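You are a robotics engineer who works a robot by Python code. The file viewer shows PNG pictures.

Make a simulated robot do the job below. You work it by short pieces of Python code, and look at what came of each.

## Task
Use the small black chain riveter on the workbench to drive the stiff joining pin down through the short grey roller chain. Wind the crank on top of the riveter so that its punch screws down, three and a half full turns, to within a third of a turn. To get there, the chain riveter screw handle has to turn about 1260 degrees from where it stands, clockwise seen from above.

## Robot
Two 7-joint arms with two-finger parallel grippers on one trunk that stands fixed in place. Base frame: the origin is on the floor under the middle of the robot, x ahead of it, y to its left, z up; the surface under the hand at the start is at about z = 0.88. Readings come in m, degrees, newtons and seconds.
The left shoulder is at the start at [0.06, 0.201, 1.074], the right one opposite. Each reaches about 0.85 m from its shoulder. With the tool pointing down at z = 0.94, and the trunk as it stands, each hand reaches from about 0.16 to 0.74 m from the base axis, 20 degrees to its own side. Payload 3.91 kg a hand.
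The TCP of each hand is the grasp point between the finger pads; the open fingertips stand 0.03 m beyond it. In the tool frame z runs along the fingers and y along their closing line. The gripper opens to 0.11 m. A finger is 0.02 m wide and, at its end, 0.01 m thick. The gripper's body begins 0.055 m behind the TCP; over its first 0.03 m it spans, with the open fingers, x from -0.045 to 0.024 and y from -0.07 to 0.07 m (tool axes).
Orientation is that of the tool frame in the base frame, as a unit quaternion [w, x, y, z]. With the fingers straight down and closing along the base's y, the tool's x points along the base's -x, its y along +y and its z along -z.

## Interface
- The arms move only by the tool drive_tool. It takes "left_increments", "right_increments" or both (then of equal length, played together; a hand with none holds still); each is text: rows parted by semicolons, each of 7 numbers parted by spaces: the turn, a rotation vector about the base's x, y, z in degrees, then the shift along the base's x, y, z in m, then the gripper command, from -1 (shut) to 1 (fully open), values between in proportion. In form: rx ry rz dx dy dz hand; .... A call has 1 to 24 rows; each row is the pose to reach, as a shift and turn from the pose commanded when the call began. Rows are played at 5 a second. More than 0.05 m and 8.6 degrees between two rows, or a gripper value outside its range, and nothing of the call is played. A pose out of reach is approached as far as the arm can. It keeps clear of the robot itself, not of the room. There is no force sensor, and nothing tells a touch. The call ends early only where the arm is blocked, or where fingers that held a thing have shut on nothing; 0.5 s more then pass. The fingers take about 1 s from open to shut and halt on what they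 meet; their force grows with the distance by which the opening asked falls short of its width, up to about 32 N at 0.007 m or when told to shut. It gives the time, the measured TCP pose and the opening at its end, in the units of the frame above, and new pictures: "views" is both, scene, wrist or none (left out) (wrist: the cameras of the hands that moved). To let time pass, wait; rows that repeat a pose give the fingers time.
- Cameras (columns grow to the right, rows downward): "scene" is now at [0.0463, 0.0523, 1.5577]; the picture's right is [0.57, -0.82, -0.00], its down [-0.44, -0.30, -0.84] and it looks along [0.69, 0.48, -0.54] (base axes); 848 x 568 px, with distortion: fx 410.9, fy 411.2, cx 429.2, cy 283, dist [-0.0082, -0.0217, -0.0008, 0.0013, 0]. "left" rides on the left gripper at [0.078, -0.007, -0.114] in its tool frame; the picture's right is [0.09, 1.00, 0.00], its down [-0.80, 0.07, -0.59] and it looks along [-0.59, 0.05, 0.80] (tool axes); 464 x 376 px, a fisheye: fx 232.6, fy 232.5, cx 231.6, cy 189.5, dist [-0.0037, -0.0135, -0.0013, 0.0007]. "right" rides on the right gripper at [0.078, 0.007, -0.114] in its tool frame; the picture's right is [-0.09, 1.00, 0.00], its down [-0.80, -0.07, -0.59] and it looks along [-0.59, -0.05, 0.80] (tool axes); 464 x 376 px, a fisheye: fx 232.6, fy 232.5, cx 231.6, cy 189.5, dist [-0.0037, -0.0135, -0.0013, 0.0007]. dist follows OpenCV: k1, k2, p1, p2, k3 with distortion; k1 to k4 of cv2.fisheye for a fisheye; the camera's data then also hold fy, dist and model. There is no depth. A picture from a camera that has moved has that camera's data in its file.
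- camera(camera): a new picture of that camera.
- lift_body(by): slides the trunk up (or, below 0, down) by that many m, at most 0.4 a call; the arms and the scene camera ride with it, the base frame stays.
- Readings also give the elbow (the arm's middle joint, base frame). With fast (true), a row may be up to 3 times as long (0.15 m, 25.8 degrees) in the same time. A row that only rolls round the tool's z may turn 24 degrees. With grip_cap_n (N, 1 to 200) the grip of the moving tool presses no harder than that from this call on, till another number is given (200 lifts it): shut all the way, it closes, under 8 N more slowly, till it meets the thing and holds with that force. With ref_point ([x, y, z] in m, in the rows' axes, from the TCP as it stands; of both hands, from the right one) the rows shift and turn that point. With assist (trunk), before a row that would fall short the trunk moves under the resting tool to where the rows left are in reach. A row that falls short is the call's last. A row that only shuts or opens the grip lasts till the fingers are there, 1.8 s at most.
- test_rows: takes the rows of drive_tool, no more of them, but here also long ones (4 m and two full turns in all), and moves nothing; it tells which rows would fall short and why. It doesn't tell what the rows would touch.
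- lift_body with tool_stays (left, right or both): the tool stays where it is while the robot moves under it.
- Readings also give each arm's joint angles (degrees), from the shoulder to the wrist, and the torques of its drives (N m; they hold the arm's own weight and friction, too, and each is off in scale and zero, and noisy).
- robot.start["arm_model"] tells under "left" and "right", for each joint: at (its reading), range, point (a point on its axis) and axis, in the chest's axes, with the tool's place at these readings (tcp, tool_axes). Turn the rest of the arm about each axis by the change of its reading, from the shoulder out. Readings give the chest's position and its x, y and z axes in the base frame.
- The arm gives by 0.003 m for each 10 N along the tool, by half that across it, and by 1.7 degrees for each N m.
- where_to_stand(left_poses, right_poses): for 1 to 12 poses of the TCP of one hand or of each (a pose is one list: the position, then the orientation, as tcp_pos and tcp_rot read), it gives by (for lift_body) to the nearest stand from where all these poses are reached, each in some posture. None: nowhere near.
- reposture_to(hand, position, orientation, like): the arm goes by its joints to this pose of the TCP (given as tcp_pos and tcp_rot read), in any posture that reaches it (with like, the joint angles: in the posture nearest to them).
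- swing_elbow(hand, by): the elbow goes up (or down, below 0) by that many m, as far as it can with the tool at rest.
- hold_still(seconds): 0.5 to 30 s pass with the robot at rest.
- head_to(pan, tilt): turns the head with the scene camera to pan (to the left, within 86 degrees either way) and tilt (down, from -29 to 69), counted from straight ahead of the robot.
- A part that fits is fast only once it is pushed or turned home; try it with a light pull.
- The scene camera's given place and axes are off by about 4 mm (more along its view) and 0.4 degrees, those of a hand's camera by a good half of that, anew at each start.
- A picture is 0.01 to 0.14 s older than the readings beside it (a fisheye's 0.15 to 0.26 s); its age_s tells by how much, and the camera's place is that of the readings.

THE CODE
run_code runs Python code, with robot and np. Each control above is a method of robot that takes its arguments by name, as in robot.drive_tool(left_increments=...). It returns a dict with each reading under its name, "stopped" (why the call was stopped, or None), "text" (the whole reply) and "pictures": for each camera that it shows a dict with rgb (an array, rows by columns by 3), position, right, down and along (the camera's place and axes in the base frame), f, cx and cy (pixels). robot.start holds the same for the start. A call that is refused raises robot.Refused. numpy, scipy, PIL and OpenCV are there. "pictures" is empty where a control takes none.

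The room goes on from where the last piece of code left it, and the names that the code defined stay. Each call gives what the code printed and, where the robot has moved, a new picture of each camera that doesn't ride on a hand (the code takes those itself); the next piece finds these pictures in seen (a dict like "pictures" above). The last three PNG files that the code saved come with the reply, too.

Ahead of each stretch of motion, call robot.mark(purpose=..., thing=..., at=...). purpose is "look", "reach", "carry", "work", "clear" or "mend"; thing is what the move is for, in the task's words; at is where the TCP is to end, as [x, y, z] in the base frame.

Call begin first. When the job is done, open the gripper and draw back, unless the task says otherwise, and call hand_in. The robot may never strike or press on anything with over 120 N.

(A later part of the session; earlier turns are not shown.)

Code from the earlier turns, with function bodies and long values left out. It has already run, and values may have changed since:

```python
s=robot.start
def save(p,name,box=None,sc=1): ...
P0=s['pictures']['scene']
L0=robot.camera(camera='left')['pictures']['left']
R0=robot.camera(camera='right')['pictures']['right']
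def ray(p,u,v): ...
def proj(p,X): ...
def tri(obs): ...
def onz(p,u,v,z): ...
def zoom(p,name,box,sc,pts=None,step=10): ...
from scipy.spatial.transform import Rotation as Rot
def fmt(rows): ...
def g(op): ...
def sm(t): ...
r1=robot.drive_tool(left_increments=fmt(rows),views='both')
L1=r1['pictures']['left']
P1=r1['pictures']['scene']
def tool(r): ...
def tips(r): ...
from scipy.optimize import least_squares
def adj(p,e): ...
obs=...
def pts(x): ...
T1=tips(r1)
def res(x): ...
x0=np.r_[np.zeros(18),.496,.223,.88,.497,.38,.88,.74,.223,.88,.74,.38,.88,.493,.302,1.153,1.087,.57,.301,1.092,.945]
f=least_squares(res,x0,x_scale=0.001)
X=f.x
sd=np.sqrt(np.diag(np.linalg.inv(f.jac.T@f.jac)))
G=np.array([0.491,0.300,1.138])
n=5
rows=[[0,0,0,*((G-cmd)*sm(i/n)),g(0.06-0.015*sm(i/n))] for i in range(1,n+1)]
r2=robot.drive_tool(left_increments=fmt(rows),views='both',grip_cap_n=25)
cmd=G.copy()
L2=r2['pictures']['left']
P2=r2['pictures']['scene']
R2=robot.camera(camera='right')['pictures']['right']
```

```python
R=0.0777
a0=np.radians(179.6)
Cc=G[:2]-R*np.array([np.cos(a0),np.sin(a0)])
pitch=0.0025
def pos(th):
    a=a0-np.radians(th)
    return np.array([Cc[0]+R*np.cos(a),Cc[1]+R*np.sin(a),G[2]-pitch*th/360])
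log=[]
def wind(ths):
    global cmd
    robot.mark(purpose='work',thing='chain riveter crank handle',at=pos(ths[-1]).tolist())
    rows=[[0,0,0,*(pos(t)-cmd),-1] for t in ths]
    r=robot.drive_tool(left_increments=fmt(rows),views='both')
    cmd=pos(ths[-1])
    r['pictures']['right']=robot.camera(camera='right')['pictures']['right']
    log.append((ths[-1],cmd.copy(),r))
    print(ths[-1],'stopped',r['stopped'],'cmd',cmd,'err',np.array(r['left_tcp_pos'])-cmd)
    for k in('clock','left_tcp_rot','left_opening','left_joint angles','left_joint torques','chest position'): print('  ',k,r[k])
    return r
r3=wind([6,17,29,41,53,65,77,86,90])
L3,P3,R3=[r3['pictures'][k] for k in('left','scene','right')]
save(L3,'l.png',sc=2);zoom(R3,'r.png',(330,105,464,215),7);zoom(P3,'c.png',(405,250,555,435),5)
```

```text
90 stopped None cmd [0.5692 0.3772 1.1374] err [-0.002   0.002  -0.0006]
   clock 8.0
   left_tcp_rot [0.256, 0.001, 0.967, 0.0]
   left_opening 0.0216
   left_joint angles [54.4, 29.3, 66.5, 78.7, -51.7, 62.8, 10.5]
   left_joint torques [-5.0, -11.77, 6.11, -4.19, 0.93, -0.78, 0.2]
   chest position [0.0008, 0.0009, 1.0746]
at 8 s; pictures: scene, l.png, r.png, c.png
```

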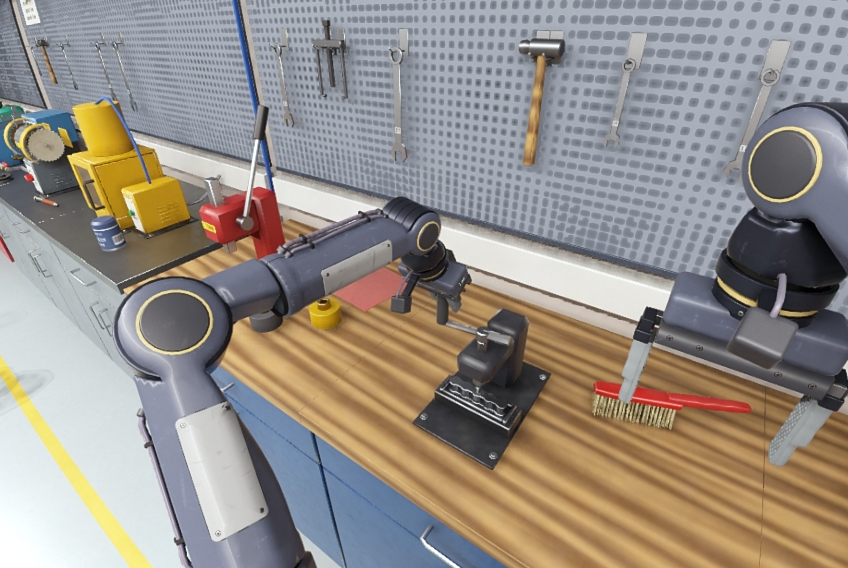

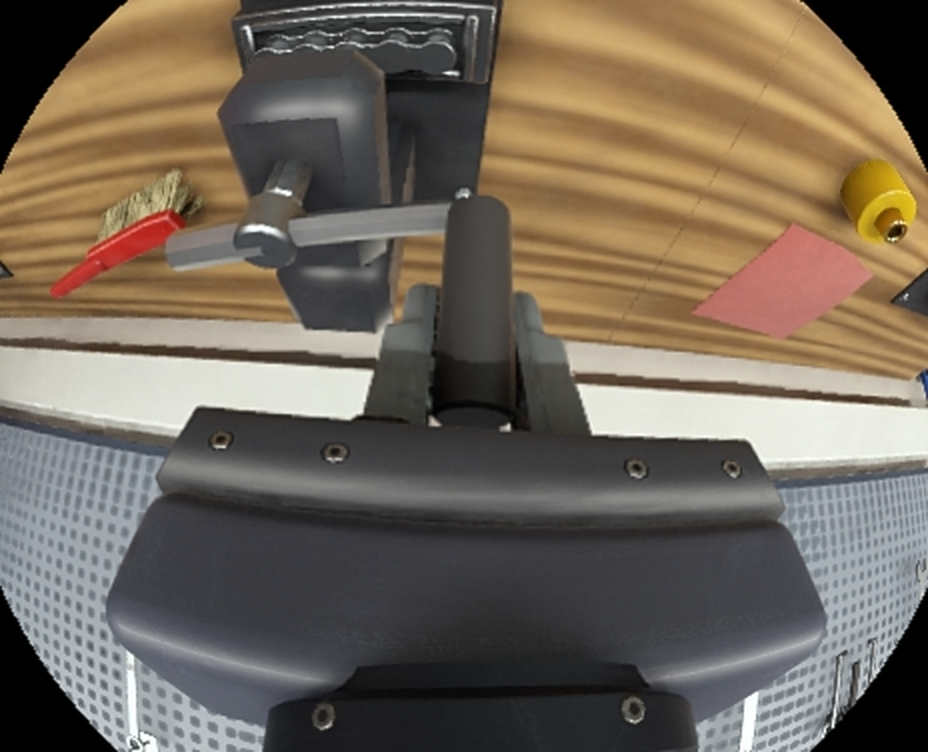

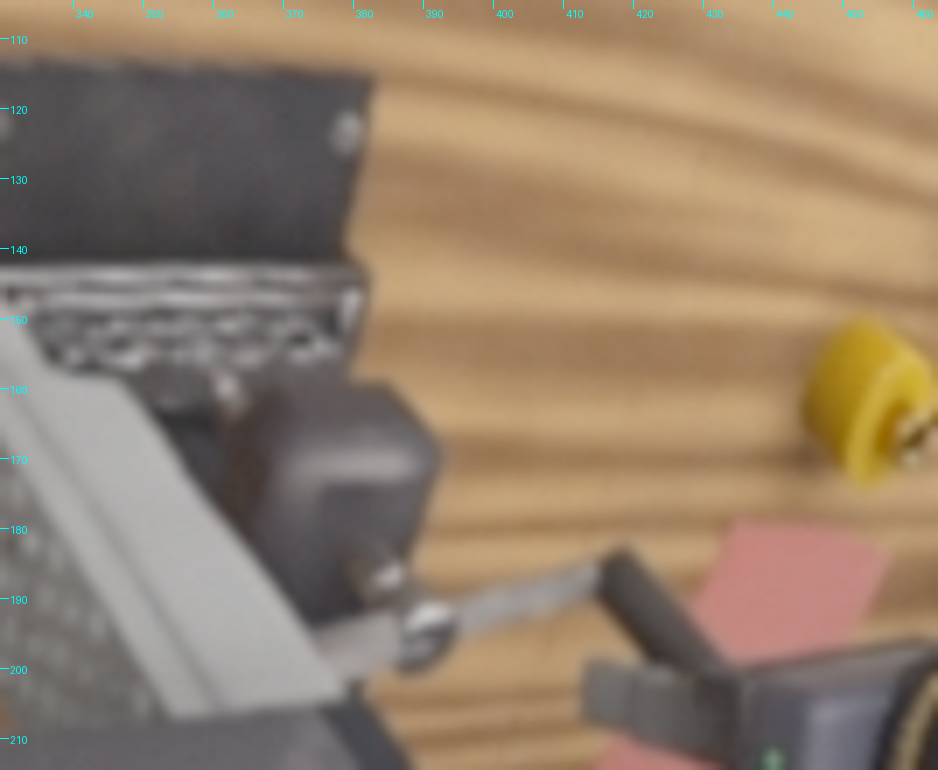

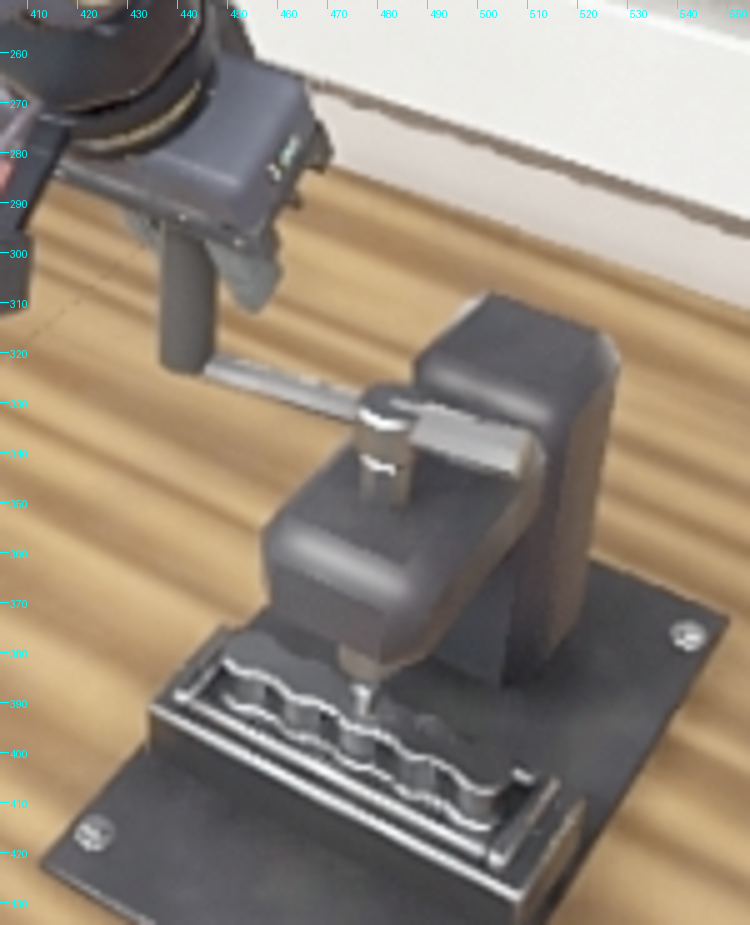

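```python
zoom(L3,'a.png',(75,65,280,225),5)
zoom(L2,'b.png',(175,65,300,225),6)
zoom(L3,'c.png',(175,65,300,225),6)
```

```text
at 8 s; pictures: a.png, b.png, c.png
```

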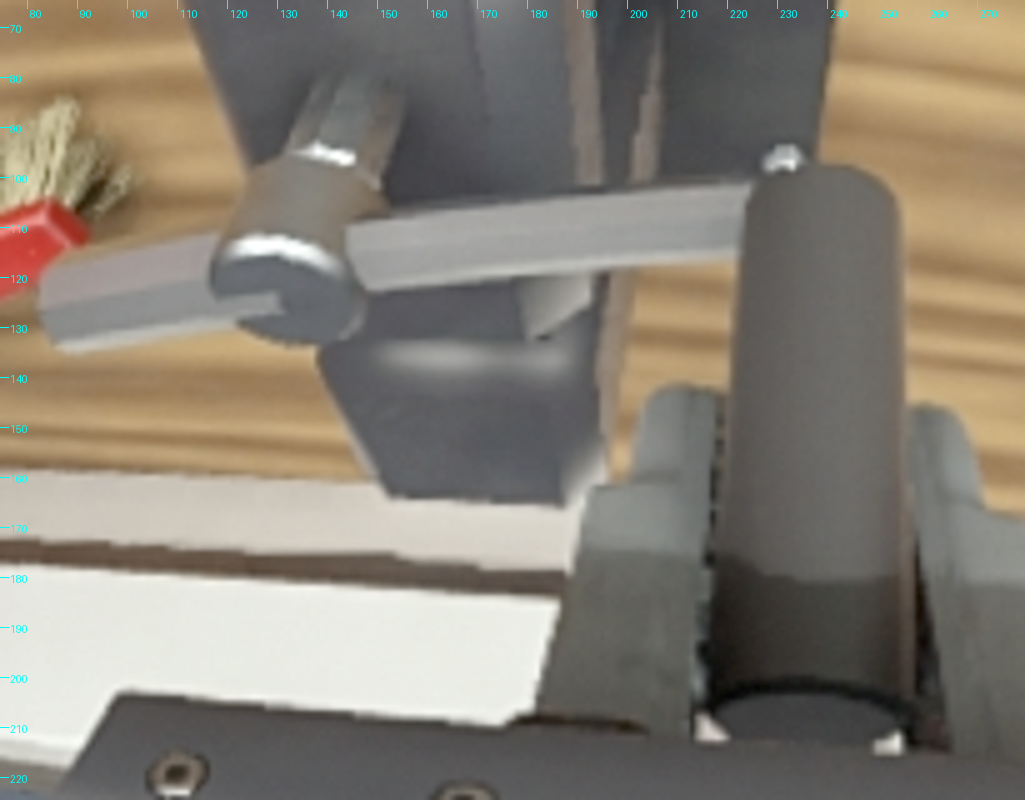

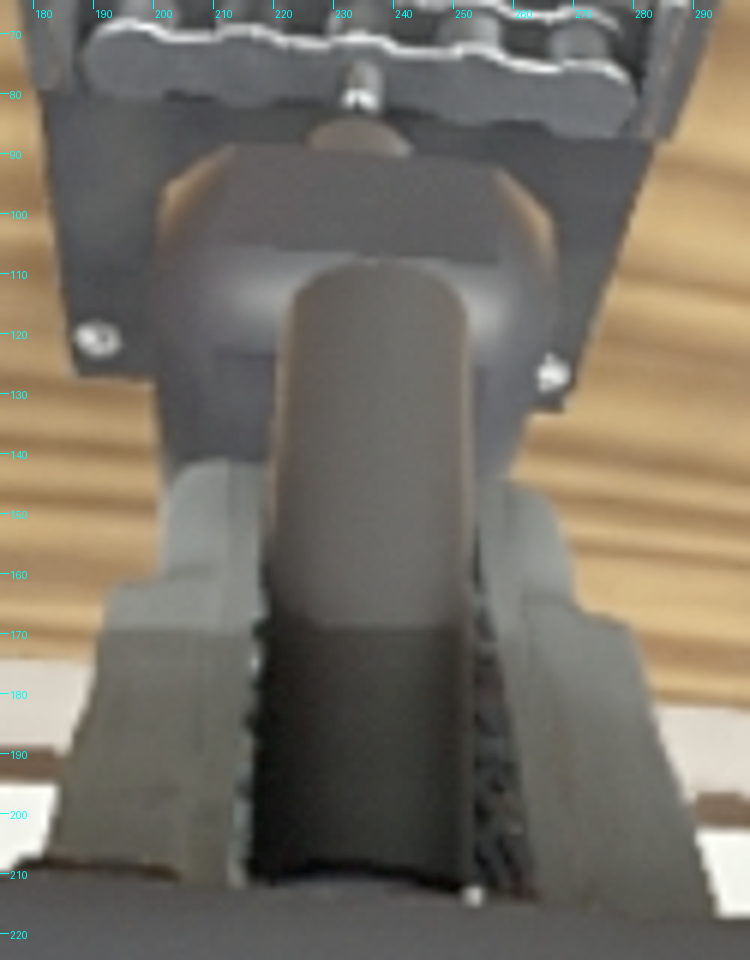

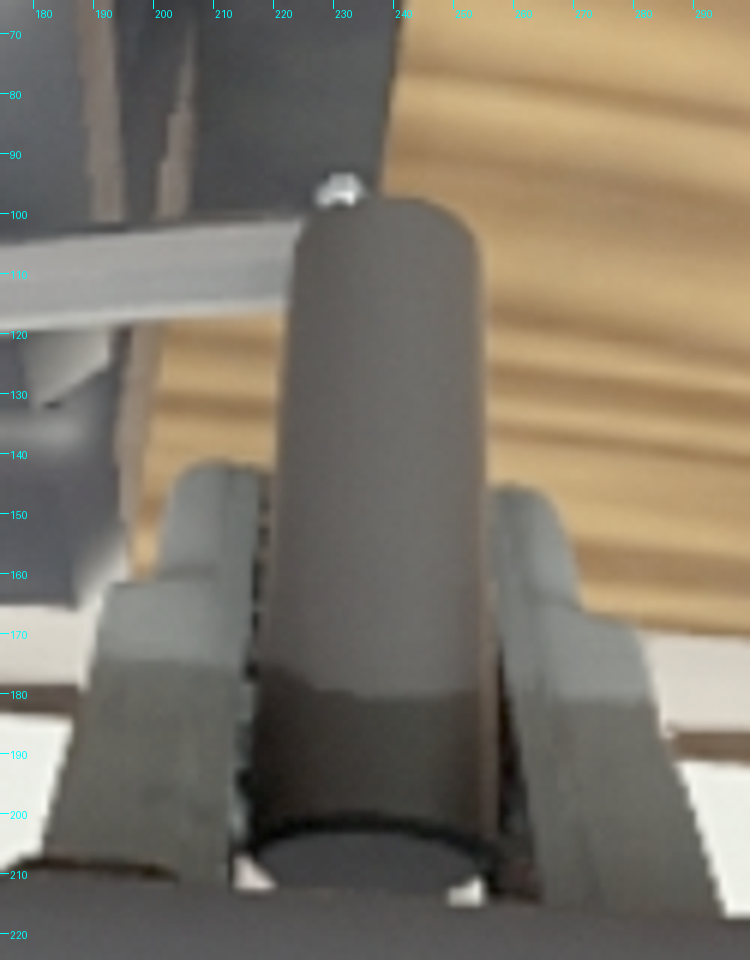

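```python
obs2=[o for o in obs if not(o[0]=='L' and o[2]=='kb')]+[('L',L1,'kbn',234.8,89.5),('L',L2,'kbn',237.5,107.3),('L',L3,'kbn3',239.5,97.2),
('L',L1,'ktn',231.2,151.8),('L',L2,'ktn',233.5,210.3),('L',L3,'ktn3',236.3,202.6),('L',L3,'hub3',132,122.8),
('L',L2,'s1',183,12.8),('L',L2,'s2',297.5,23),('L',L2,'s3',190.7,120.8),('L',L3,'s4',231,96.2),('L',L2,'pin',234.7,82),
('S',P3,'hub3',481.7,331),('R',R3,'hub3',390.2,195),('S',P3,'kb3',442,320.3),('R',R3,'kb3',418.5,187),('S',P3,'s2',423.3,416.2),('S',P3,'s3',542.1,376.6),('R',R3,'s2',379,123)]
pics=[P0,L0,R0,L1,L2,L3,P3,R3]
def pts2(x):
    d=pts(x);n=np.array([-0.011,0,0])
    d['kbn']=d['kb']+n;d['ktn']=d['kt']+n
    Rr=np.linalg.norm(x[30:32]-x[34:36]);dz=x[39]
    k=x[34:36]+Rr*np.array([np.cos(x[38]),np.sin(x[38])])
    d['kb3']=np.r_[k,x[33]-dz];d['kbn3']=d['kb3']+n;d['ktn3']=np.r_[k,x[32]-dz]+n
    d['hub3']=d['hub']-[0,0,dz]
    return d
def res2(x):
    E={'S':x[0:6],'L':x[6:12],'R':x[12:18]};d=pts2(x);o=[]
    N={id(p):x[40+6*i:46+6*i] for i,p in enumerate(pics)}
    for c,p,k,u,v in obs2: o+=list((proj(adj(p,E[c]+N[id(p)]),d[k])[0]-[u,v])/0.4)
    o+=list(E['S'][:3]/0.003)+list(E['S'][3:]/0.005)
    for c in 'LR': o+=list(E[c][:3]/0.0018)+list(E[c][3:]/0.0035)
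    for e in N.values(): o+=list(e[:3]/0.0004)+list(e[3:]/0.0012)
    zs=np.array([d[k][2] for k in('s1','s2','s3','s4')]);o+=list((zs-zs.mean())/0.0003)
    q=proj(adj(L1,E['L']),T1[[2,6]]);o.append((q[:,0].mean()-(192.3+278.7)/2)/0.6)
    q=proj(adj(P1,E['S']),T1[[6]])[0];o+=list((q-[433.5,324.3])/1.0)
    return np.array(o)
f=least_squares(res2,np.r_[X,np.radians(100),0.0005,np.zeros(6*len(pics))],x_scale=0.001);X2=f.x
sd=np.sqrt(np.diag(np.linalg.inv(f.jac.T@f.jac)))
print(f.cost,X2[:18].reshape(3,6));print(pts2(X2));print(sd[30:40]);print(np.round(f.fun[:2*len(obs2)]*.4,1))
print('R',np.linalg.norm(X2[30:32]-X2[34:36]),'ang',np.degrees(X2[38]),'dz',X2[39])
print(r2['left_tcp_pos'],r3['left_tcp_pos'])
am=s['arm_model']['left']
def fk(q):
    Rm=np.eye(3);t=np.zeros(3);P=[];A=[];Ts=[]
    for i in range(7):
        p=Rm@np.array(am['point'][i])+t;a=Rm@np.array(am['axis'][i]);P.append(p);A.append(a)
        D=Rot.from_rotvec(a*np.radians(q[i]-am['at'][i])).as_matrix()
        Rm=D@Rm;t=D@(t-p)+p;Ts.append((Rm,t))
    return np.array(P),np.array(A),Rm@np.array(am['tcp'])+t,Ts
def grav(q):
    P,A,tc,Ts=fk(q);cols=[]
    for pt,n in((P[3],3),(P[5],5),(tc,7),(Ts[6][0]@(np.array(am['tcp'])+[-0.078,0,0.114])+Ts[6][1],7)):
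        cols.append([np.cross(A[i],pt-P[i])[2]*9.81*(i<n) for i in range(7)])
    return np.array(cols).T
Y=np.vstack([grav(r['left_joint angles']) for r in(s,r1)]);y=np.r_[s['left_joint torques'],r1['left_joint torques']]
mm=np.linalg.lstsq(Y,y,rcond=None)[0];print(mm,y-Y@mm)
def force(r):
    q=r['left_joint angles'];P,A,tc,_=fk(q)
    J=np.cross(A,tc-P);e=np.array(r['left_joint torques'])-grav(q)@mm
    F=np.linalg.lstsq(J,e,rcond=None)[0]
    return np.round(F,1),np.round(e,2),np.round(e-J@F,2)
for r in(s,r1,r2,r3):print(force(r))
```

```text
38.66882851017434 [[-0.0013 -0.0011  0.     -0.0051  0.002  -0.0014]
 [-0.0015  0.0004 -0.0008 -0.0003 -0.0013  0.0031]
 [ 0.0005  0.0003 -0.0004 -0.0035  0.0019 -0.001 ]]
{'s1': array([0.4959, 0.2223, 0.8826]), 's2': array([0.4957, 0.3788, 0.8826]), 's3': array([0.7371, 0.2218, 0.8827]), 's4': array([0.7363, 0.3776, 0.8826]), 'kt': array([0.4902, 0.3   , 1.1576]), 'kb': array([0.4902, 0.3   , 1.0867]), 'hub': array([0.5695, 0.3007, 1.0905]), 'pin': array([0.5695, 0.3007, 0.9498]), 'kbn': array([0.4792, 0.3   , 1.0867]), 'ktn': array([0.4792, 0.3   , 1.1576]), 'kb3': array([0.5555, 0.3787, 1.0884]), 'kbn3': array([0.5445, 0.3787, 1.0884]), 'ktn3': array([0.5445, 0.3787, 1.1594]), 'hub3': array([0.5695, 0.3007, 1.0923])}
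[0.0013 0.0005 0.0012 0.0014 0.0015 0.0006 0.0014 0.0019 0.0088 0.0005]
[ 0.3 -0.2  0.  -0.1 -0.   0.1  0.5  0.4  0.1 -0.3  0.2 -0.3  0.2 -0.2
 -0.1  0.2  0.2  0.2 -0.1  0.2  0.1  0.4  0.4 -0.3 -0.   0.3 -0.1 -0.
  0.1 -0.1  0.8 -0.  -0.4  0.4 -0.  -0.2 -0.9 -0.4 -0.7  0.4 -0.2  0.3
  0.1  0.4  0.4 -0.1  0.2  0.   0.   0.4 -0.1 -0.2  0.2  0.7  0.2  0.3
 -0.  -0.1  0.2 -0.4 -0.   0.1 -0.4 -0.5 -0.3 -0.6 -0.3 -0.3  0.1  0.
  0.1 -0.2 -0.3 -0.   0.6 -0.5  0.5  0.5 -0.7  0.4 -1.1 -0.6 -0.1 -0.1
  0.1  0.2  0.2  0.1]
R 0.07927679512282391 ang 100.12842190150228 dz -0.0017523439526845215
[0.4888, 0.3, 1.1373] [0.5672, 0.3792, 1.1368]
[2.6594 1.8104 0.4728 0.0029] [ 0.3421  0.2411  0.0529 -0.2378  0.0498  0.0794  0.01    0.0902 -0.0716
 -0.2195 -0.0352  0.1373 -0.002  -0.02  ]
(array([0.3, 0.6, 0.2]), array([ 0.34,  0.24,  0.05, -0.24,  0.05,  0.08,  0.01]), array([ 0.22,  0.12,  0.18, -0.12,  0.14,  0.18,  0.01]))
(array([-0.4,  0.3,  0.3]), array([ 0.09, -0.07, -0.22, -0.04,  0.14, -0.  , -0.02]), array([-0.01, -0.03, -0.09,  0.02,  0.19, -0.04, -0.02]))
(array([ 3.1, -2. , -1.9]), array([-0.31,  0.8 ,  0.87,  0.15,  0.58, -0.38, -0.08]), array([ 0.42,  0.22,  0.4 , -0.14,  0.36,  0.09, -0.08]))
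(array([ 5.3, -3. , -4.5]), array([-0.87,  2.83,  0.82,  0.95,  1.01, -0.31,  0.2 ]), array([ 0.53,  0.44,  0.74, -0.35,  0.55,  0.27,  0.2 ]))
at 8 s; pictures: none, as the robot has not moved
```

```python
ES,EL,ER=X2[0:6],X2[6:12],X2[12:18]
La=adj(L3,EL)
b1=onz(La,150,114.3,1.086);b2=onz(La,221,108.7,1.086);print('bar',b1,b2,np.degrees(np.arctan2(*(b2-b1)[[1,0]])))
print('hub',onz(La,132,122.8,1.092),'knob',onz(La,239.5,97.2,1.0865)+[.011,0,0],onz(adj(L2,EL),237.5,107.3,1.087)+[.011,0,0])
def sim(path,th0,mu,tau,N,Rk=0.0797,c=(0,0),kx=5000,ky=5000,r=0.011):
    # path: hand aim relative to the nominal axis; quasi-static, crank only forward
    th=np.radians(th0);xk=lambda t:c[0]-Rk*np.cos(t);yk=lambda t:c[1]+Rk*np.sin(t)
    xh=path[0][0];out=[]
    for xc,yc in path:
        def bal(d):
            t=th+d;Fy=ky*(yc-yk(t));Ni=max(N+Fy/2,Fy,0) if Fy>-2*N else 0;No=Ni-Fy
            dx=xk(t)-xk(th);a=xh+dx-r*d;b=xh+dx+r*d
            Fa=kx*(xc-a);Fb=kx*(xc-b)
            if Fa<-mu*(Ni+No): fi,fo=-mu*Ni,-mu*No
            elif Fa<=mu*(Ni-No): fo=-mu*No;fi=Fa-fo
            elif Fb<mu*(Ni-No): fi,fo=mu*Ni,-mu*No
            elif Fb<=mu*(Ni+No): fi=mu*Ni;fo=Fb-fi
            else: fi,fo=mu*Ni,mu*No
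            Fx=fi+fo
            return Rk*(Fx*np.sin(t)+Fy*np.cos(t))+r*(fo-fi)-tau,xc-Fx/kx,Fx,Fy
        lo,hi=0,0.05
        if bal(1e-9)[0]<=0: d=0
        else:
            for _ in range(18):
                m=(lo+hi)/2
                if bal(m)[0]>0: lo=m
                else: hi=m
            d=lo
        _,xh,Fx,Fy=bal(d);th+=d;out.append((np.degrees(th),xh-xk(th),Fx,Fy))
    return np.array(out)
t=np.radians(np.arange(0,90.1,0.5))
pq=np.c_[-0.002-0.0777*np.cos(t),0.0775*np.sin(t)]
for mu in(0.5,1,1.5):
    for tau in(0.1,0.4,0.8): print('first quarter',mu,tau,sim(pq,0,mu,tau,25)[-1])
t=np.radians(np.arange(90,810,0.5))
for mu in(0.5,1,1.5):
    o=sim(np.c_[-0.0797*np.cos(t),0.0797*np.sin(t)],82,mu,0.4,15)
    print('plain circle',mu,o[:,1].min(),o[:,1].max(),np.hypot(o[:,2],o[:,3]).max())
```

```text
bar [0.568  0.3143 1.086 ] [0.5594 0.3671 1.086 ] 99.20728542470997
hub [0.5708 0.3005 1.092 ] knob [0.5575 0.3786 1.0865] [0.4897 0.3    1.087 ]
first quarter 0.5 0.1 [82.0511  0.0081  4.6101 -7.1711]
first quarter 0.5 0.4 [81.116   0.0087  7.9932 -6.2192]
first quarter 0.5 0.8 [80.0302  0.0093 12.4736 -4.9823]
first quarter 1 0.1 [81.9302  0.0077  7.2442 -7.0539]
first quarter 1 0.4 [81.3007  0.0079 10.6565 -6.4156]
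first quarter 1 0.8 [80.5375  0.0081 15.1953 -5.5777]
first quarter 1.5 0.1 [81.9583  0.0072  9.866  -7.0813]
first quarter 1.5 0.4 [81.5064  0.0071 13.2885 -6.6294]
first quarter 1.5 0.8 [80.953   0.007  17.8471 -6.0425]
plain circle 0.5 -0.014456065094109086 0.019098556908541127 63.501905198917136
plain circle 1 -0.01681486342479374 0.022679504975252535 99.77890339543663
plain circle 1.5 -0.018228650465166585 0.02501070443051373 121.01335059726284
at 8 s; pictures: none, as the robot has not moved
```

```python
Rk=0.0797
def mkoff(a1,b1,a,b,u0=0.):
    ths=np.arange(81,1300,1.);o=[0.0097];amp=0.011*np.radians(b-a)/2
    for t in ths[:-1]:
        m=t%360
        if t<a1:u=u0
        elif t<b1:u=1
        elif t<185:u=0
        elif t<180+a: u=-min(.9,(o[-1]-amp)/(0.011*np.radians(180+a-t)))
        elif a<=m<b:u=1
        elif a+180<=m<b+180:u=-1
        else:u=0
        o.append(o[-1]+u*0.011*np.radians(1))
    return ths,np.array(o)
def hp(t,ths,o,lead=1.5):
    a=np.radians(t+lead);return np.c_[-Rk*np.cos(a)+np.interp(t,ths,o),Rk*np.sin(a)]
tt=np.arange(81,560,1.)
for par in[(105,160,95,175,0),(105,170,95,175,-.5),(110,165,100,170,-.5),(100,170,85,180,-.5)]:
    ths,o=mkoff(*par);path=hp(tt,ths,o)
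    print(par,o.max(),o.min())
    for mu in(0.6,1,1.6):
        for tau in(0.15,0.8):
            w=[]
            for R_,c in[(0.0797,(0,0)),(0.0807,(0.0015,0)),(0.0787,(-0.0015,0)),(0.0797,(-0.0015,0.001))]:
                q=sim(path,81,mu,tau,18,R_,c);F=np.hypot(q[:,2],q[:,3])
                w.append([F[:130].max(),F[130:].max(),q[:,1].max()*1e3,-q[:,1].min()*1e3])
            print('   ',mu,tau,np.round(w[0]),np.round(np.max(w,0)))
```

```text
(105, 160, 95, 175, 0) 0.020259241974565648 -0.007679448708775052
    0.6 0.15 [22. 24. 22.  8.] [27. 35. 24.  9.]
    0.6 0.8 [30. 39. 24. 10.] [34. 49. 27. 10.]
    1 0.15 [28. 29. 25.  9.] [33. 43. 26. 10.]
    1 0.8 [35. 41. 27. 11.] [38. 52. 29. 12.]
    1.6 0.15 [37. 31. 27. 11.] [40. 47. 29. 12.]
    1.6 0.8 [47. 40. 29. 11.] [50. 52. 31. 12.]
(105, 170, 95, 175, -0.5) 0.0198752695391269 -0.007679448708775052
    0.6 0.15 [29. 24. 21.  8.] [34. 35. 23.  9.]
    0.6 0.8 [36. 39. 23. 10.] [40. 49. 25. 10.]
    1 0.15 [36. 29. 24.  9.] [41. 43. 25. 10.]
    1 0.8 [42. 41. 26. 11.] [46. 52. 28. 12.]
    1.6 0.15 [43. 31. 27. 11.] [47. 47. 29. 12.]
    1.6 0.8 [48. 40. 29. 11.] [51. 52. 31. 12.]
(110, 165, 100, 170, -0.5) 0.017475441817634708 -0.0067195176201781705
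    0.6 0.15 [32. 27. 21.  8.] [37. 38. 22.  8.]
    0.6 0.8 [40. 42. 23.  9.] [45. 52. 25. 10.]
    1 0.15 [42. 32. 24.  9.] [47. 47. 25. 10.]
    1 0.8 [47. 44. 26. 11.] [52. 56. 27. 12.]
    1.6 0.15 [49. 35. 27. 11.] [53. 51. 28. 12.]
    1.6 0.8 [56. 45. 28. 11.] [60. 56. 30. 12.]
(100, 170, 85, 180, -0.5) 0.021315166172022212 -0.009119345341670363
    0.6 0.15 [25. 19. 22. 10.] [29. 30. 25. 10.]
    0.6 0.8 [32. 33. 24. 11.] [36. 43. 26. 11.]
    1 0.15 [31. 22. 24. 10.] [36. 36. 26. 11.]
    1 0.8 [37. 34. 27. 11.] [41. 45. 29. 12.]
    1.6 0.15 [37. 23. 28. 11.] [42. 39. 29. 12.]
    1.6 0.8 [44. 33. 29. 12.] [47. 44. 31. 13.]
at 8 s; pictures: none, as the robot has not moved
```

```python
def mkoff(a1,b1,a,b,mid=0.003):
    ths=np.arange(81,1300,1.);o=[0.0097];amp=0.011*np.radians(b-a)/2
    for t in ths[:-1]:
        m=(t-a)%360
        if t<a1:u=0.1
        elif t<b1:u=1
        elif t<max(b,b1):u=0
        elif m<b-a:u=1
        elif m<180:u=np.clip((mid+amp-o[-1])/(0.011*np.radians(180-m)),-.85,.85)
        elif m<180+b-a:u=-1
        else:u=np.clip((mid-amp-o[-1])/(0.011*np.radians(360-m)),-.85,.85)
        o.append(o[-1]+u*0.011*np.radians(1))
    return ths,np.array(o)
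tt=np.arange(81,620,1.)
for par,lead in[((102,175,75,185),1.5),((102,175,55,190),1.5),((102,175,30,190),1.5),((102,175,55,190),3)]:
    ths,o=mkoff(*par);path=hp(tt,ths,o,lead)
    print(par,lead,o.max(),o.min())
    for mu in(0.6,1,1.6):
        for tau in(0.15,0.8):
            w=[]
            for R_,c in[(0.0797,(0,0)),(0.0807,(0.0015,0)),(0.0787,(-0.0015,0)),(0.0797,(-0.0015,0.001))]:
                q=sim(path,81,mu,tau,18,R_,c);F=np.hypot(q[:,2],q[:,3])
                w.append([F[:130].max(),F[130:].max(),q[:,1].max()*1e3,-q[:,1].min()*1e3])
            print('   ',mu,tau,np.round(w[0]),np.round(np.max(w,0)))
Cc=np.array([0.571,0.3002])
rows=[[0,-15,0,*(np.r_[Cc+q,1.135]-cmd),-1] for q in hp(np.arange(100,620,25.),ths,o)]
print(robot.test_rows(left_increments=fmt(rows))['text'])
```

```text
(102, 175, 75, 185) 1.5 0.024118164950725093 -0.007559241974565692
    0.6 0.15 [20. 14. 25.  8.] [24. 25. 27.  9.]
    0.6 0.8 [27. 28. 26.  9.] [31. 37. 29.  9.]
    1 0.15 [25. 16. 26.  9.] [30. 29. 28.  9.]
    1 0.8 [30. 27. 28.  9.] [35. 38. 30. 10.]
    1.6 0.15 [29. 16. 28.  9.] [34. 31. 30. 11.]
    1.6 0.8 [36. 27. 30. 10.] [39. 36. 32. 11.]
(102, 175, 55, 190) 1.5 0.024118164950725093 -0.009959069696057896
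    0.6 0.15 [20.  6. 25. 10.] [24. 16. 27. 10.]
    0.6 0.8 [27. 17. 26. 10.] [31. 25. 29. 11.]
    1 0.15 [25.  8. 26. 10.] [30. 17. 28. 11.]
    1 0.8 [30. 18. 28. 11.] [35. 24. 30. 12.]
    1.6 0.15 [29. 13. 28. 11.] [34. 17. 30. 12.]
    1.6 0.8 [36. 22. 30. 11.] [39. 27. 32. 12.]
(102, 175, 30, 190) 1.5 0.024118164950725093 -0.0123588974175501
    0.6 0.15 [20.  5. 25. 12.] [24. 11. 27. 13.]
    0.6 0.8 [27. 14. 26. 12.] [31. 17. 29. 13.]
    1 0.15 [25.  8. 26. 13.] [30. 14. 28. 13.]
    1 0.8 [30. 16. 28. 13.] [35. 21. 30. 14.]
    1.6 0.15 [29. 12. 28. 13.] [34. 19. 30. 14.]
    1.6 0.8 [36. 22. 30. 12.] [39. 30. 32. 14.]
(102, 175, 55, 190) 3 0.024118164950725093 -0.009959069696057896
    0.6 0.15 [26.  7. 25.  9.] [31. 16. 27. 10.]
    0.6 0.8 [34. 18. 26. 10.] [38. 26. 28. 11.]
    1 0.15 [33.  8. 26. 10.] [38. 18. 28. 11.]
    1 0.8 [39. 17. 29. 11.] [43. 25. 31. 11.]
    1.6 0.15 [39. 12. 29. 11.] [44. 18. 31. 11.]
    1.6 0.8 [43. 21. 31. 11.] [48. 26. 33. 12.]
every row is in reach
at 8 s; pictures: scene
```

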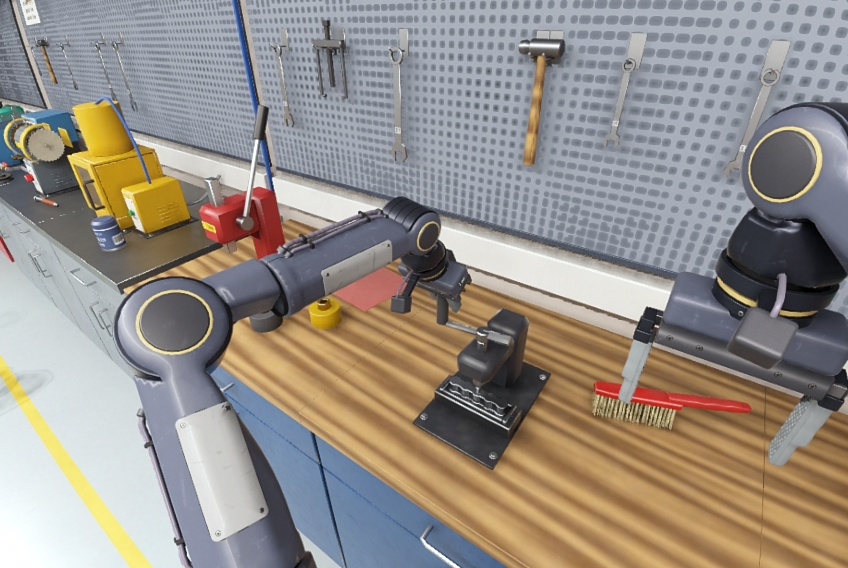

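```python
ths,off=mkoff(102,175,55,190)
zb=1.135
def pos(th):
    q=Cc+hp(np.array([th]),ths,off)[0]
    q[1]+=np.interp(th,[81,88,100,116],[0,0.002,0.002,0])
    return np.r_[q,zb-pitch*th/360+np.interp(th,[81,110],[0.003,0])]
def wind(tl,tilts=None,**kw):
    global cmd
    robot.mark(purpose='work',thing='chain riveter crank handle',at=pos(tl[-1]).tolist())
    rows=[[0,-tilts[i] if tilts else 0,0,*(pos(t)-cmd),-1] for i,t in enumerate(tl)]
    r=robot.drive_tool(left_increments=fmt(rows),views='both',**kw)
    cmd=pos(tl[-1])
    r['pictures']['right']=robot.camera(camera='right')['pictures']['right']
    log.append((tl[-1],cmd.copy(),r))
    print(tl[-1],'stopped',r['stopped'],'cmd',cmd,'err',np.array(r['left_tcp_pos'])-cmd)
    for k in('clock','left_tcp_rot','left_opening','left_joint angles','left_joint torques','chest position'): print('  ',k,r[k])
    print('  F',force(r))
    return r
def show(r):
    save(r['pictures']['left'],'l.png',sc=2);zoom(r['pictures']['left'],'r.png',(150,30,320,230),5);zoom(r['pictures']['scene'],'c.png',(405,250,565,435),5)
r4=wind([88,96,104,114,125,136,147,156,162],[5,10,14,15,15,15,15,15,15],grip_cap_n=18)
show(r4)
```

```text
162 stopped None cmd [0.669  0.3228 1.1339] err [-0.0032  0.0002  0.0009]
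   clock 10.2
   left_tcp_rot [0.383, 0.002, 0.924, -0.001]
   left_opening 0.0221
   left_joint angles [38.5, 37.7, 57.6, 74.1, -66.8, 47.5, 23.2]
   left_joint torques [-4.95, -12.75, 4.0, -3.06, 0.12, -0.47, 0.21]
   chest position [0.0011, 0.001, 1.0735]
  F (array([ 3. , -1.3, -6.2]), array([ 0.26,  3.56, -1.61,  1.81,  0.32,  0.15,  0.21]), array([-0.02, -0.08, -0.14,  0.09,  0.  , -0.18,  0.21]))
at 10 s; pictures: scene, l.png, r.png, c.png
```

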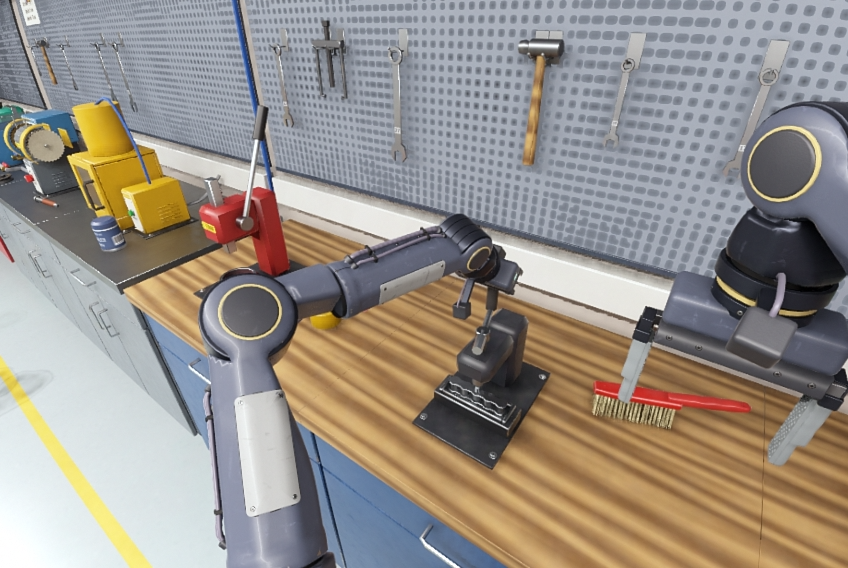

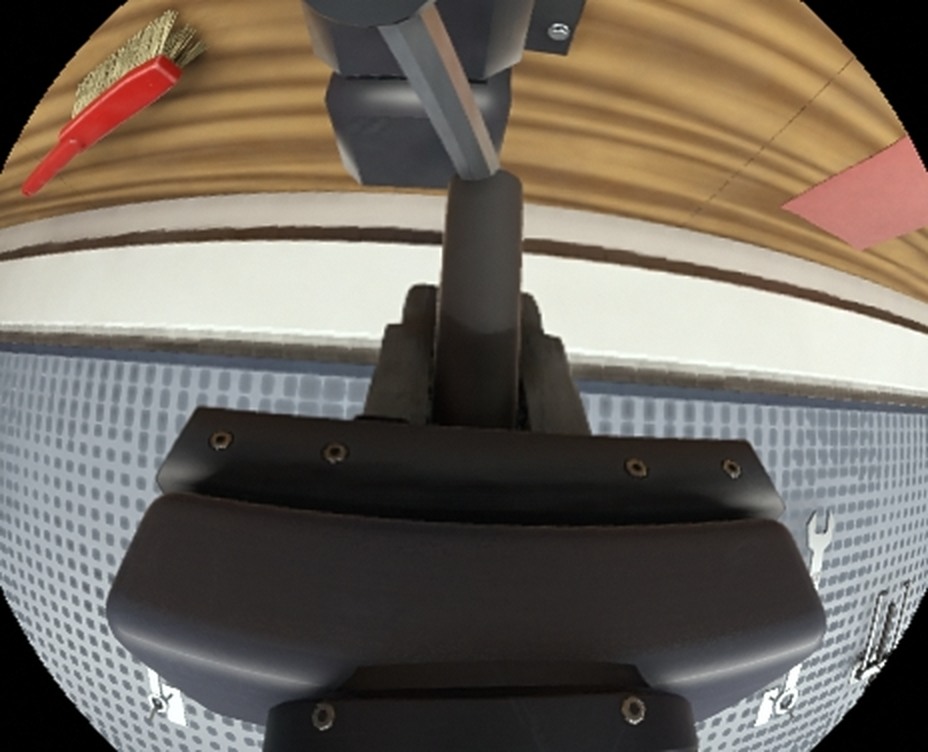

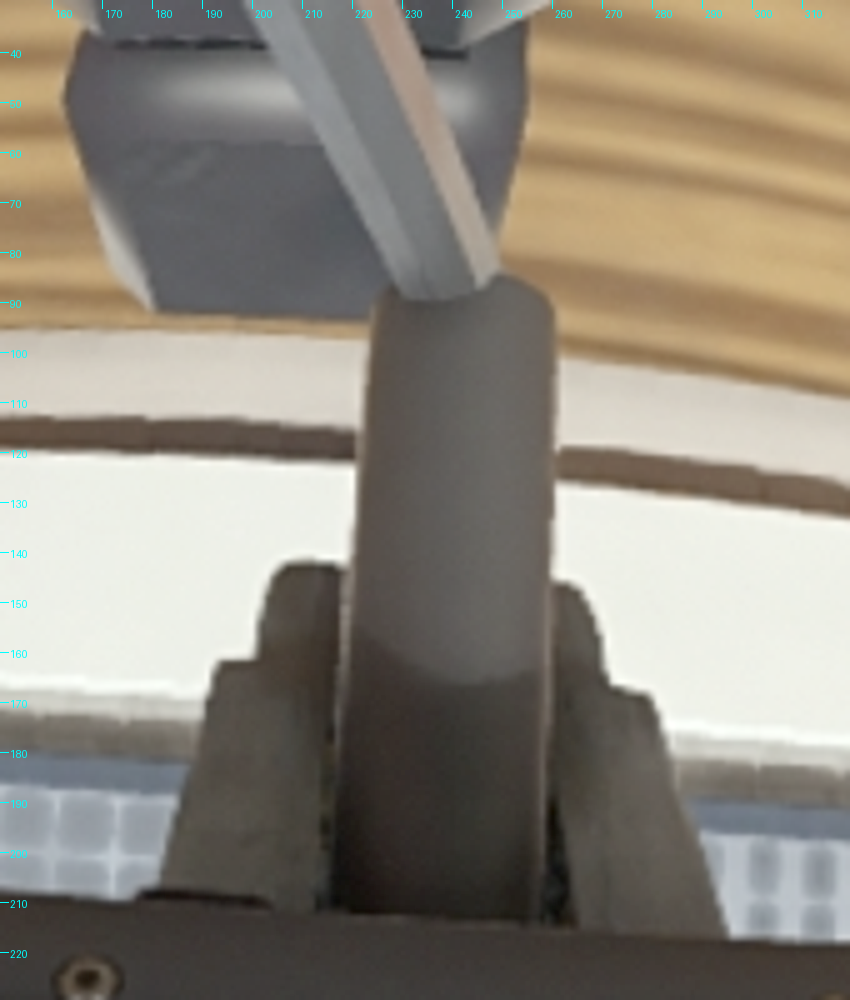

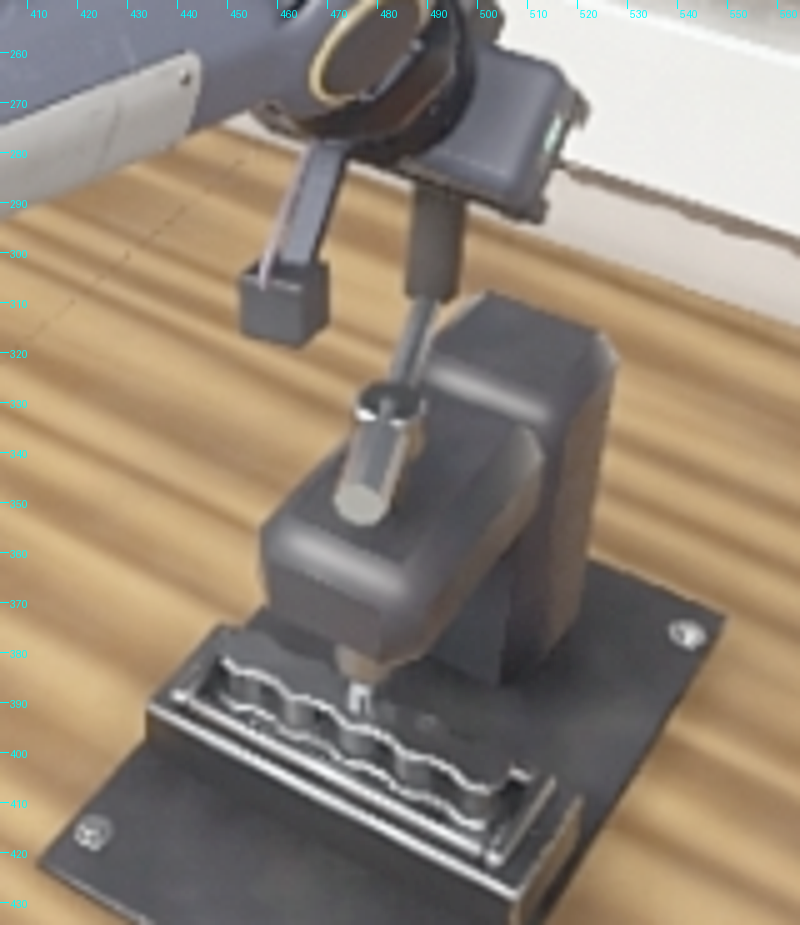

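```python
def seq(a,b,n):
    w=np.ones(n);w[0]=w[-1]=0.5
    return list(a+(b-a)*np.cumsum(w)/w.sum())
r5=wind(seq(162,450,24))
show(r5)
```

```text
450.0 stopped None cmd [0.5698 0.3799 1.1319] err [-0.0025  0.0001 -0.0013]
   clock 15.5
   left_tcp_rot [0.381, 0.002, 0.924, -0.001]
   left_opening 0.021
   left_joint angles [51.2, 16.3, 45.2, 92.1, -33.1, 31.0, 0.9]
   left_joint torques [-2.75, -9.99, 3.76, -6.02, 0.26, -0.82, 0.14]
   chest position [0.0009, 0.0011, 1.0737]
  F (array([ 7.1,  0.9, -5.2]), array([ 0.8 ,  2.86, -0.24,  0.28,  0.26, -0.15,  0.14]), array([ 0.51,  0.15,  0.55, -0.11,  0.36,  0.13,  0.14]))
at 15 s; pictures: scene, l.png, r.png, c.png
```

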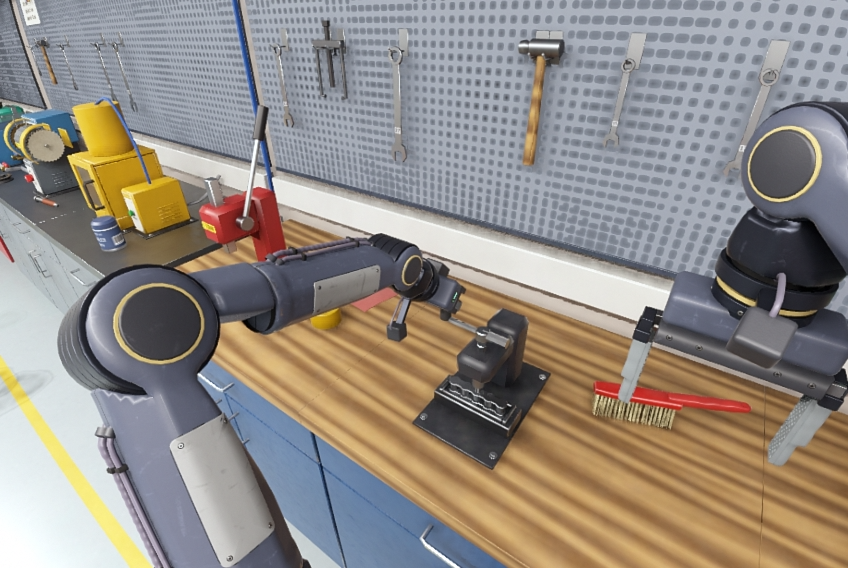

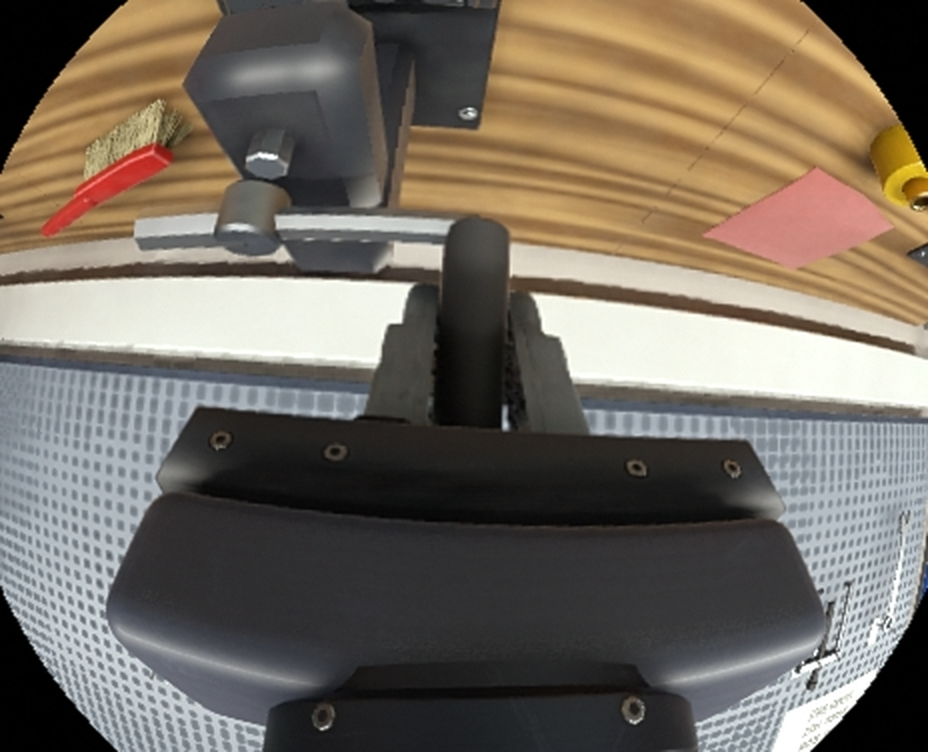

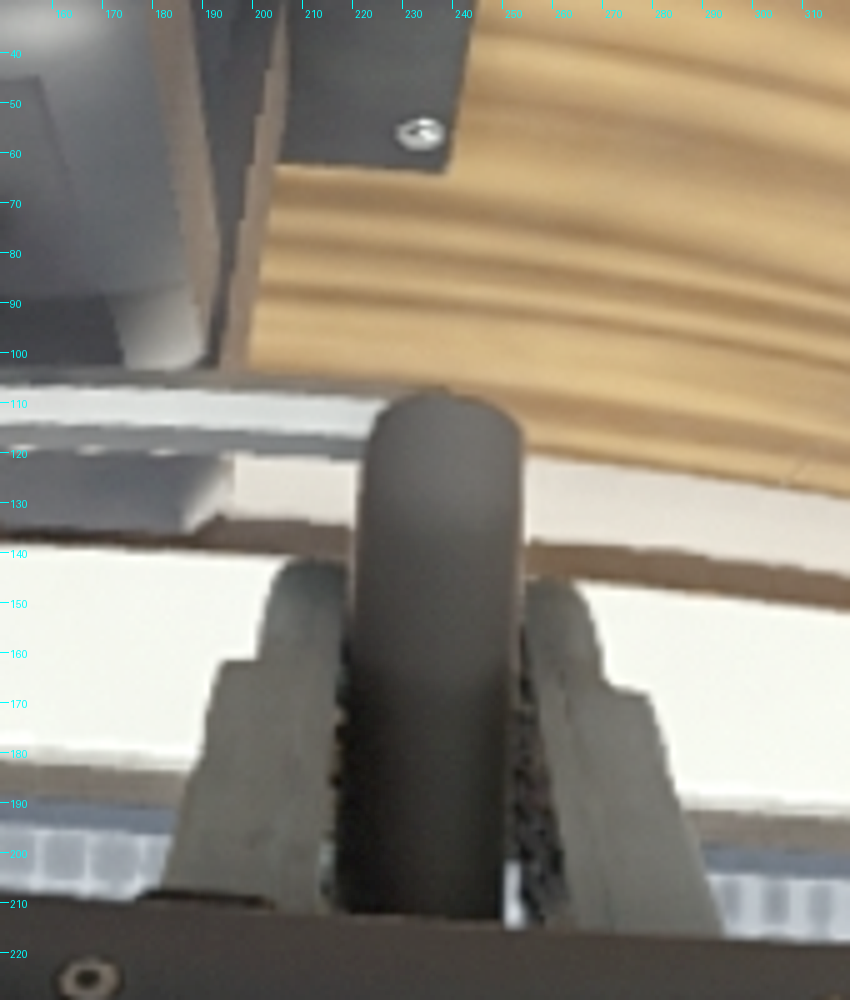

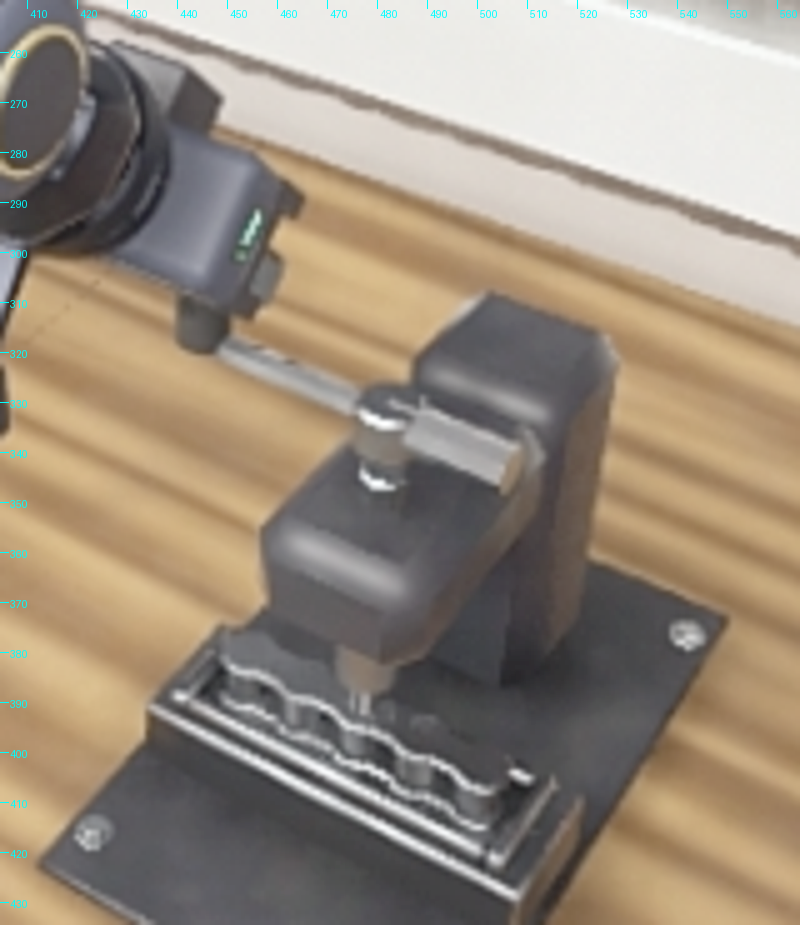

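```python
def pos(th):
    q=Cc+hp(np.array([th]),ths,off)[0]
    return np.r_[q,np.interp(th,[450,500],[1.1319,1.133])]
def ok(r): return r['stopped'] is None and 0.018<r['left_opening']<0.025 and np.linalg.norm(np.array(r['left_tcp_pos'])-cmd)<0.006 and np.linalg.norm(force(r)[0])<28
r6=wind(seq(450,690,20));last=r6
if ok(r6):
    r7=wind(seq(690,975,24));last=r7
show(last);save(r6['pictures']['left'],'r.png',sc=2)
```

```text
690.0 stopped None cmd [0.4987 0.2622 1.133 ] err [ 0.004  -0.0005 -0.0024]
   clock 19.7
   left_tcp_rot [0.383, 0.001, 0.924, 0.0]
   left_opening 0.0209
   left_joint angles [24.3, 1.4, 27.5, 112.7, -42.2, 25.3, 26.5]
   left_joint torques [-2.87, -9.46, 3.05, -3.76, 0.38, 0.72, 0.13]
   chest position [0.0035, -0.0001, 1.0736]
  F (array([-12.7,  -1.6,   1.5]), array([-0.33, -1.29,  0.54,  2.92,  0.51,  1.33,  0.13]), array([ 0.1 ,  0.01,  0.1 , -0.02,  0.08,  0.03,  0.13]))
975.0 stopped None cmd [0.6017 0.2227 1.133 ] err [ 0.0011  0.0014 -0.0021]
   clock 24.9
   left_tcp_rot [0.385, 0.0, 0.923, 0.0]
   left_opening 0.022
   left_joint angles [-7.8, 19.0, -0.7, 93.8, -42.9, 28.6, 29.9]
   left_joint torques [-4.59, -10.2, 3.99, -5.97, 0.4, -0.42, -0.13]
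   chest position [0.0021, 0.0015, 1.0737]
  F (array([-1. , -2.2, -1.1]), array([-0.36,  0.9 ,  1.45,  0.85,  0.56,  0.16, -0.13]), array([ 0.55, -0.  ,  0.59, -0.1 ,  0.3 ,  0.13, -0.13]))
at 25 s; pictures: scene, l.png, c.png, r.png
```

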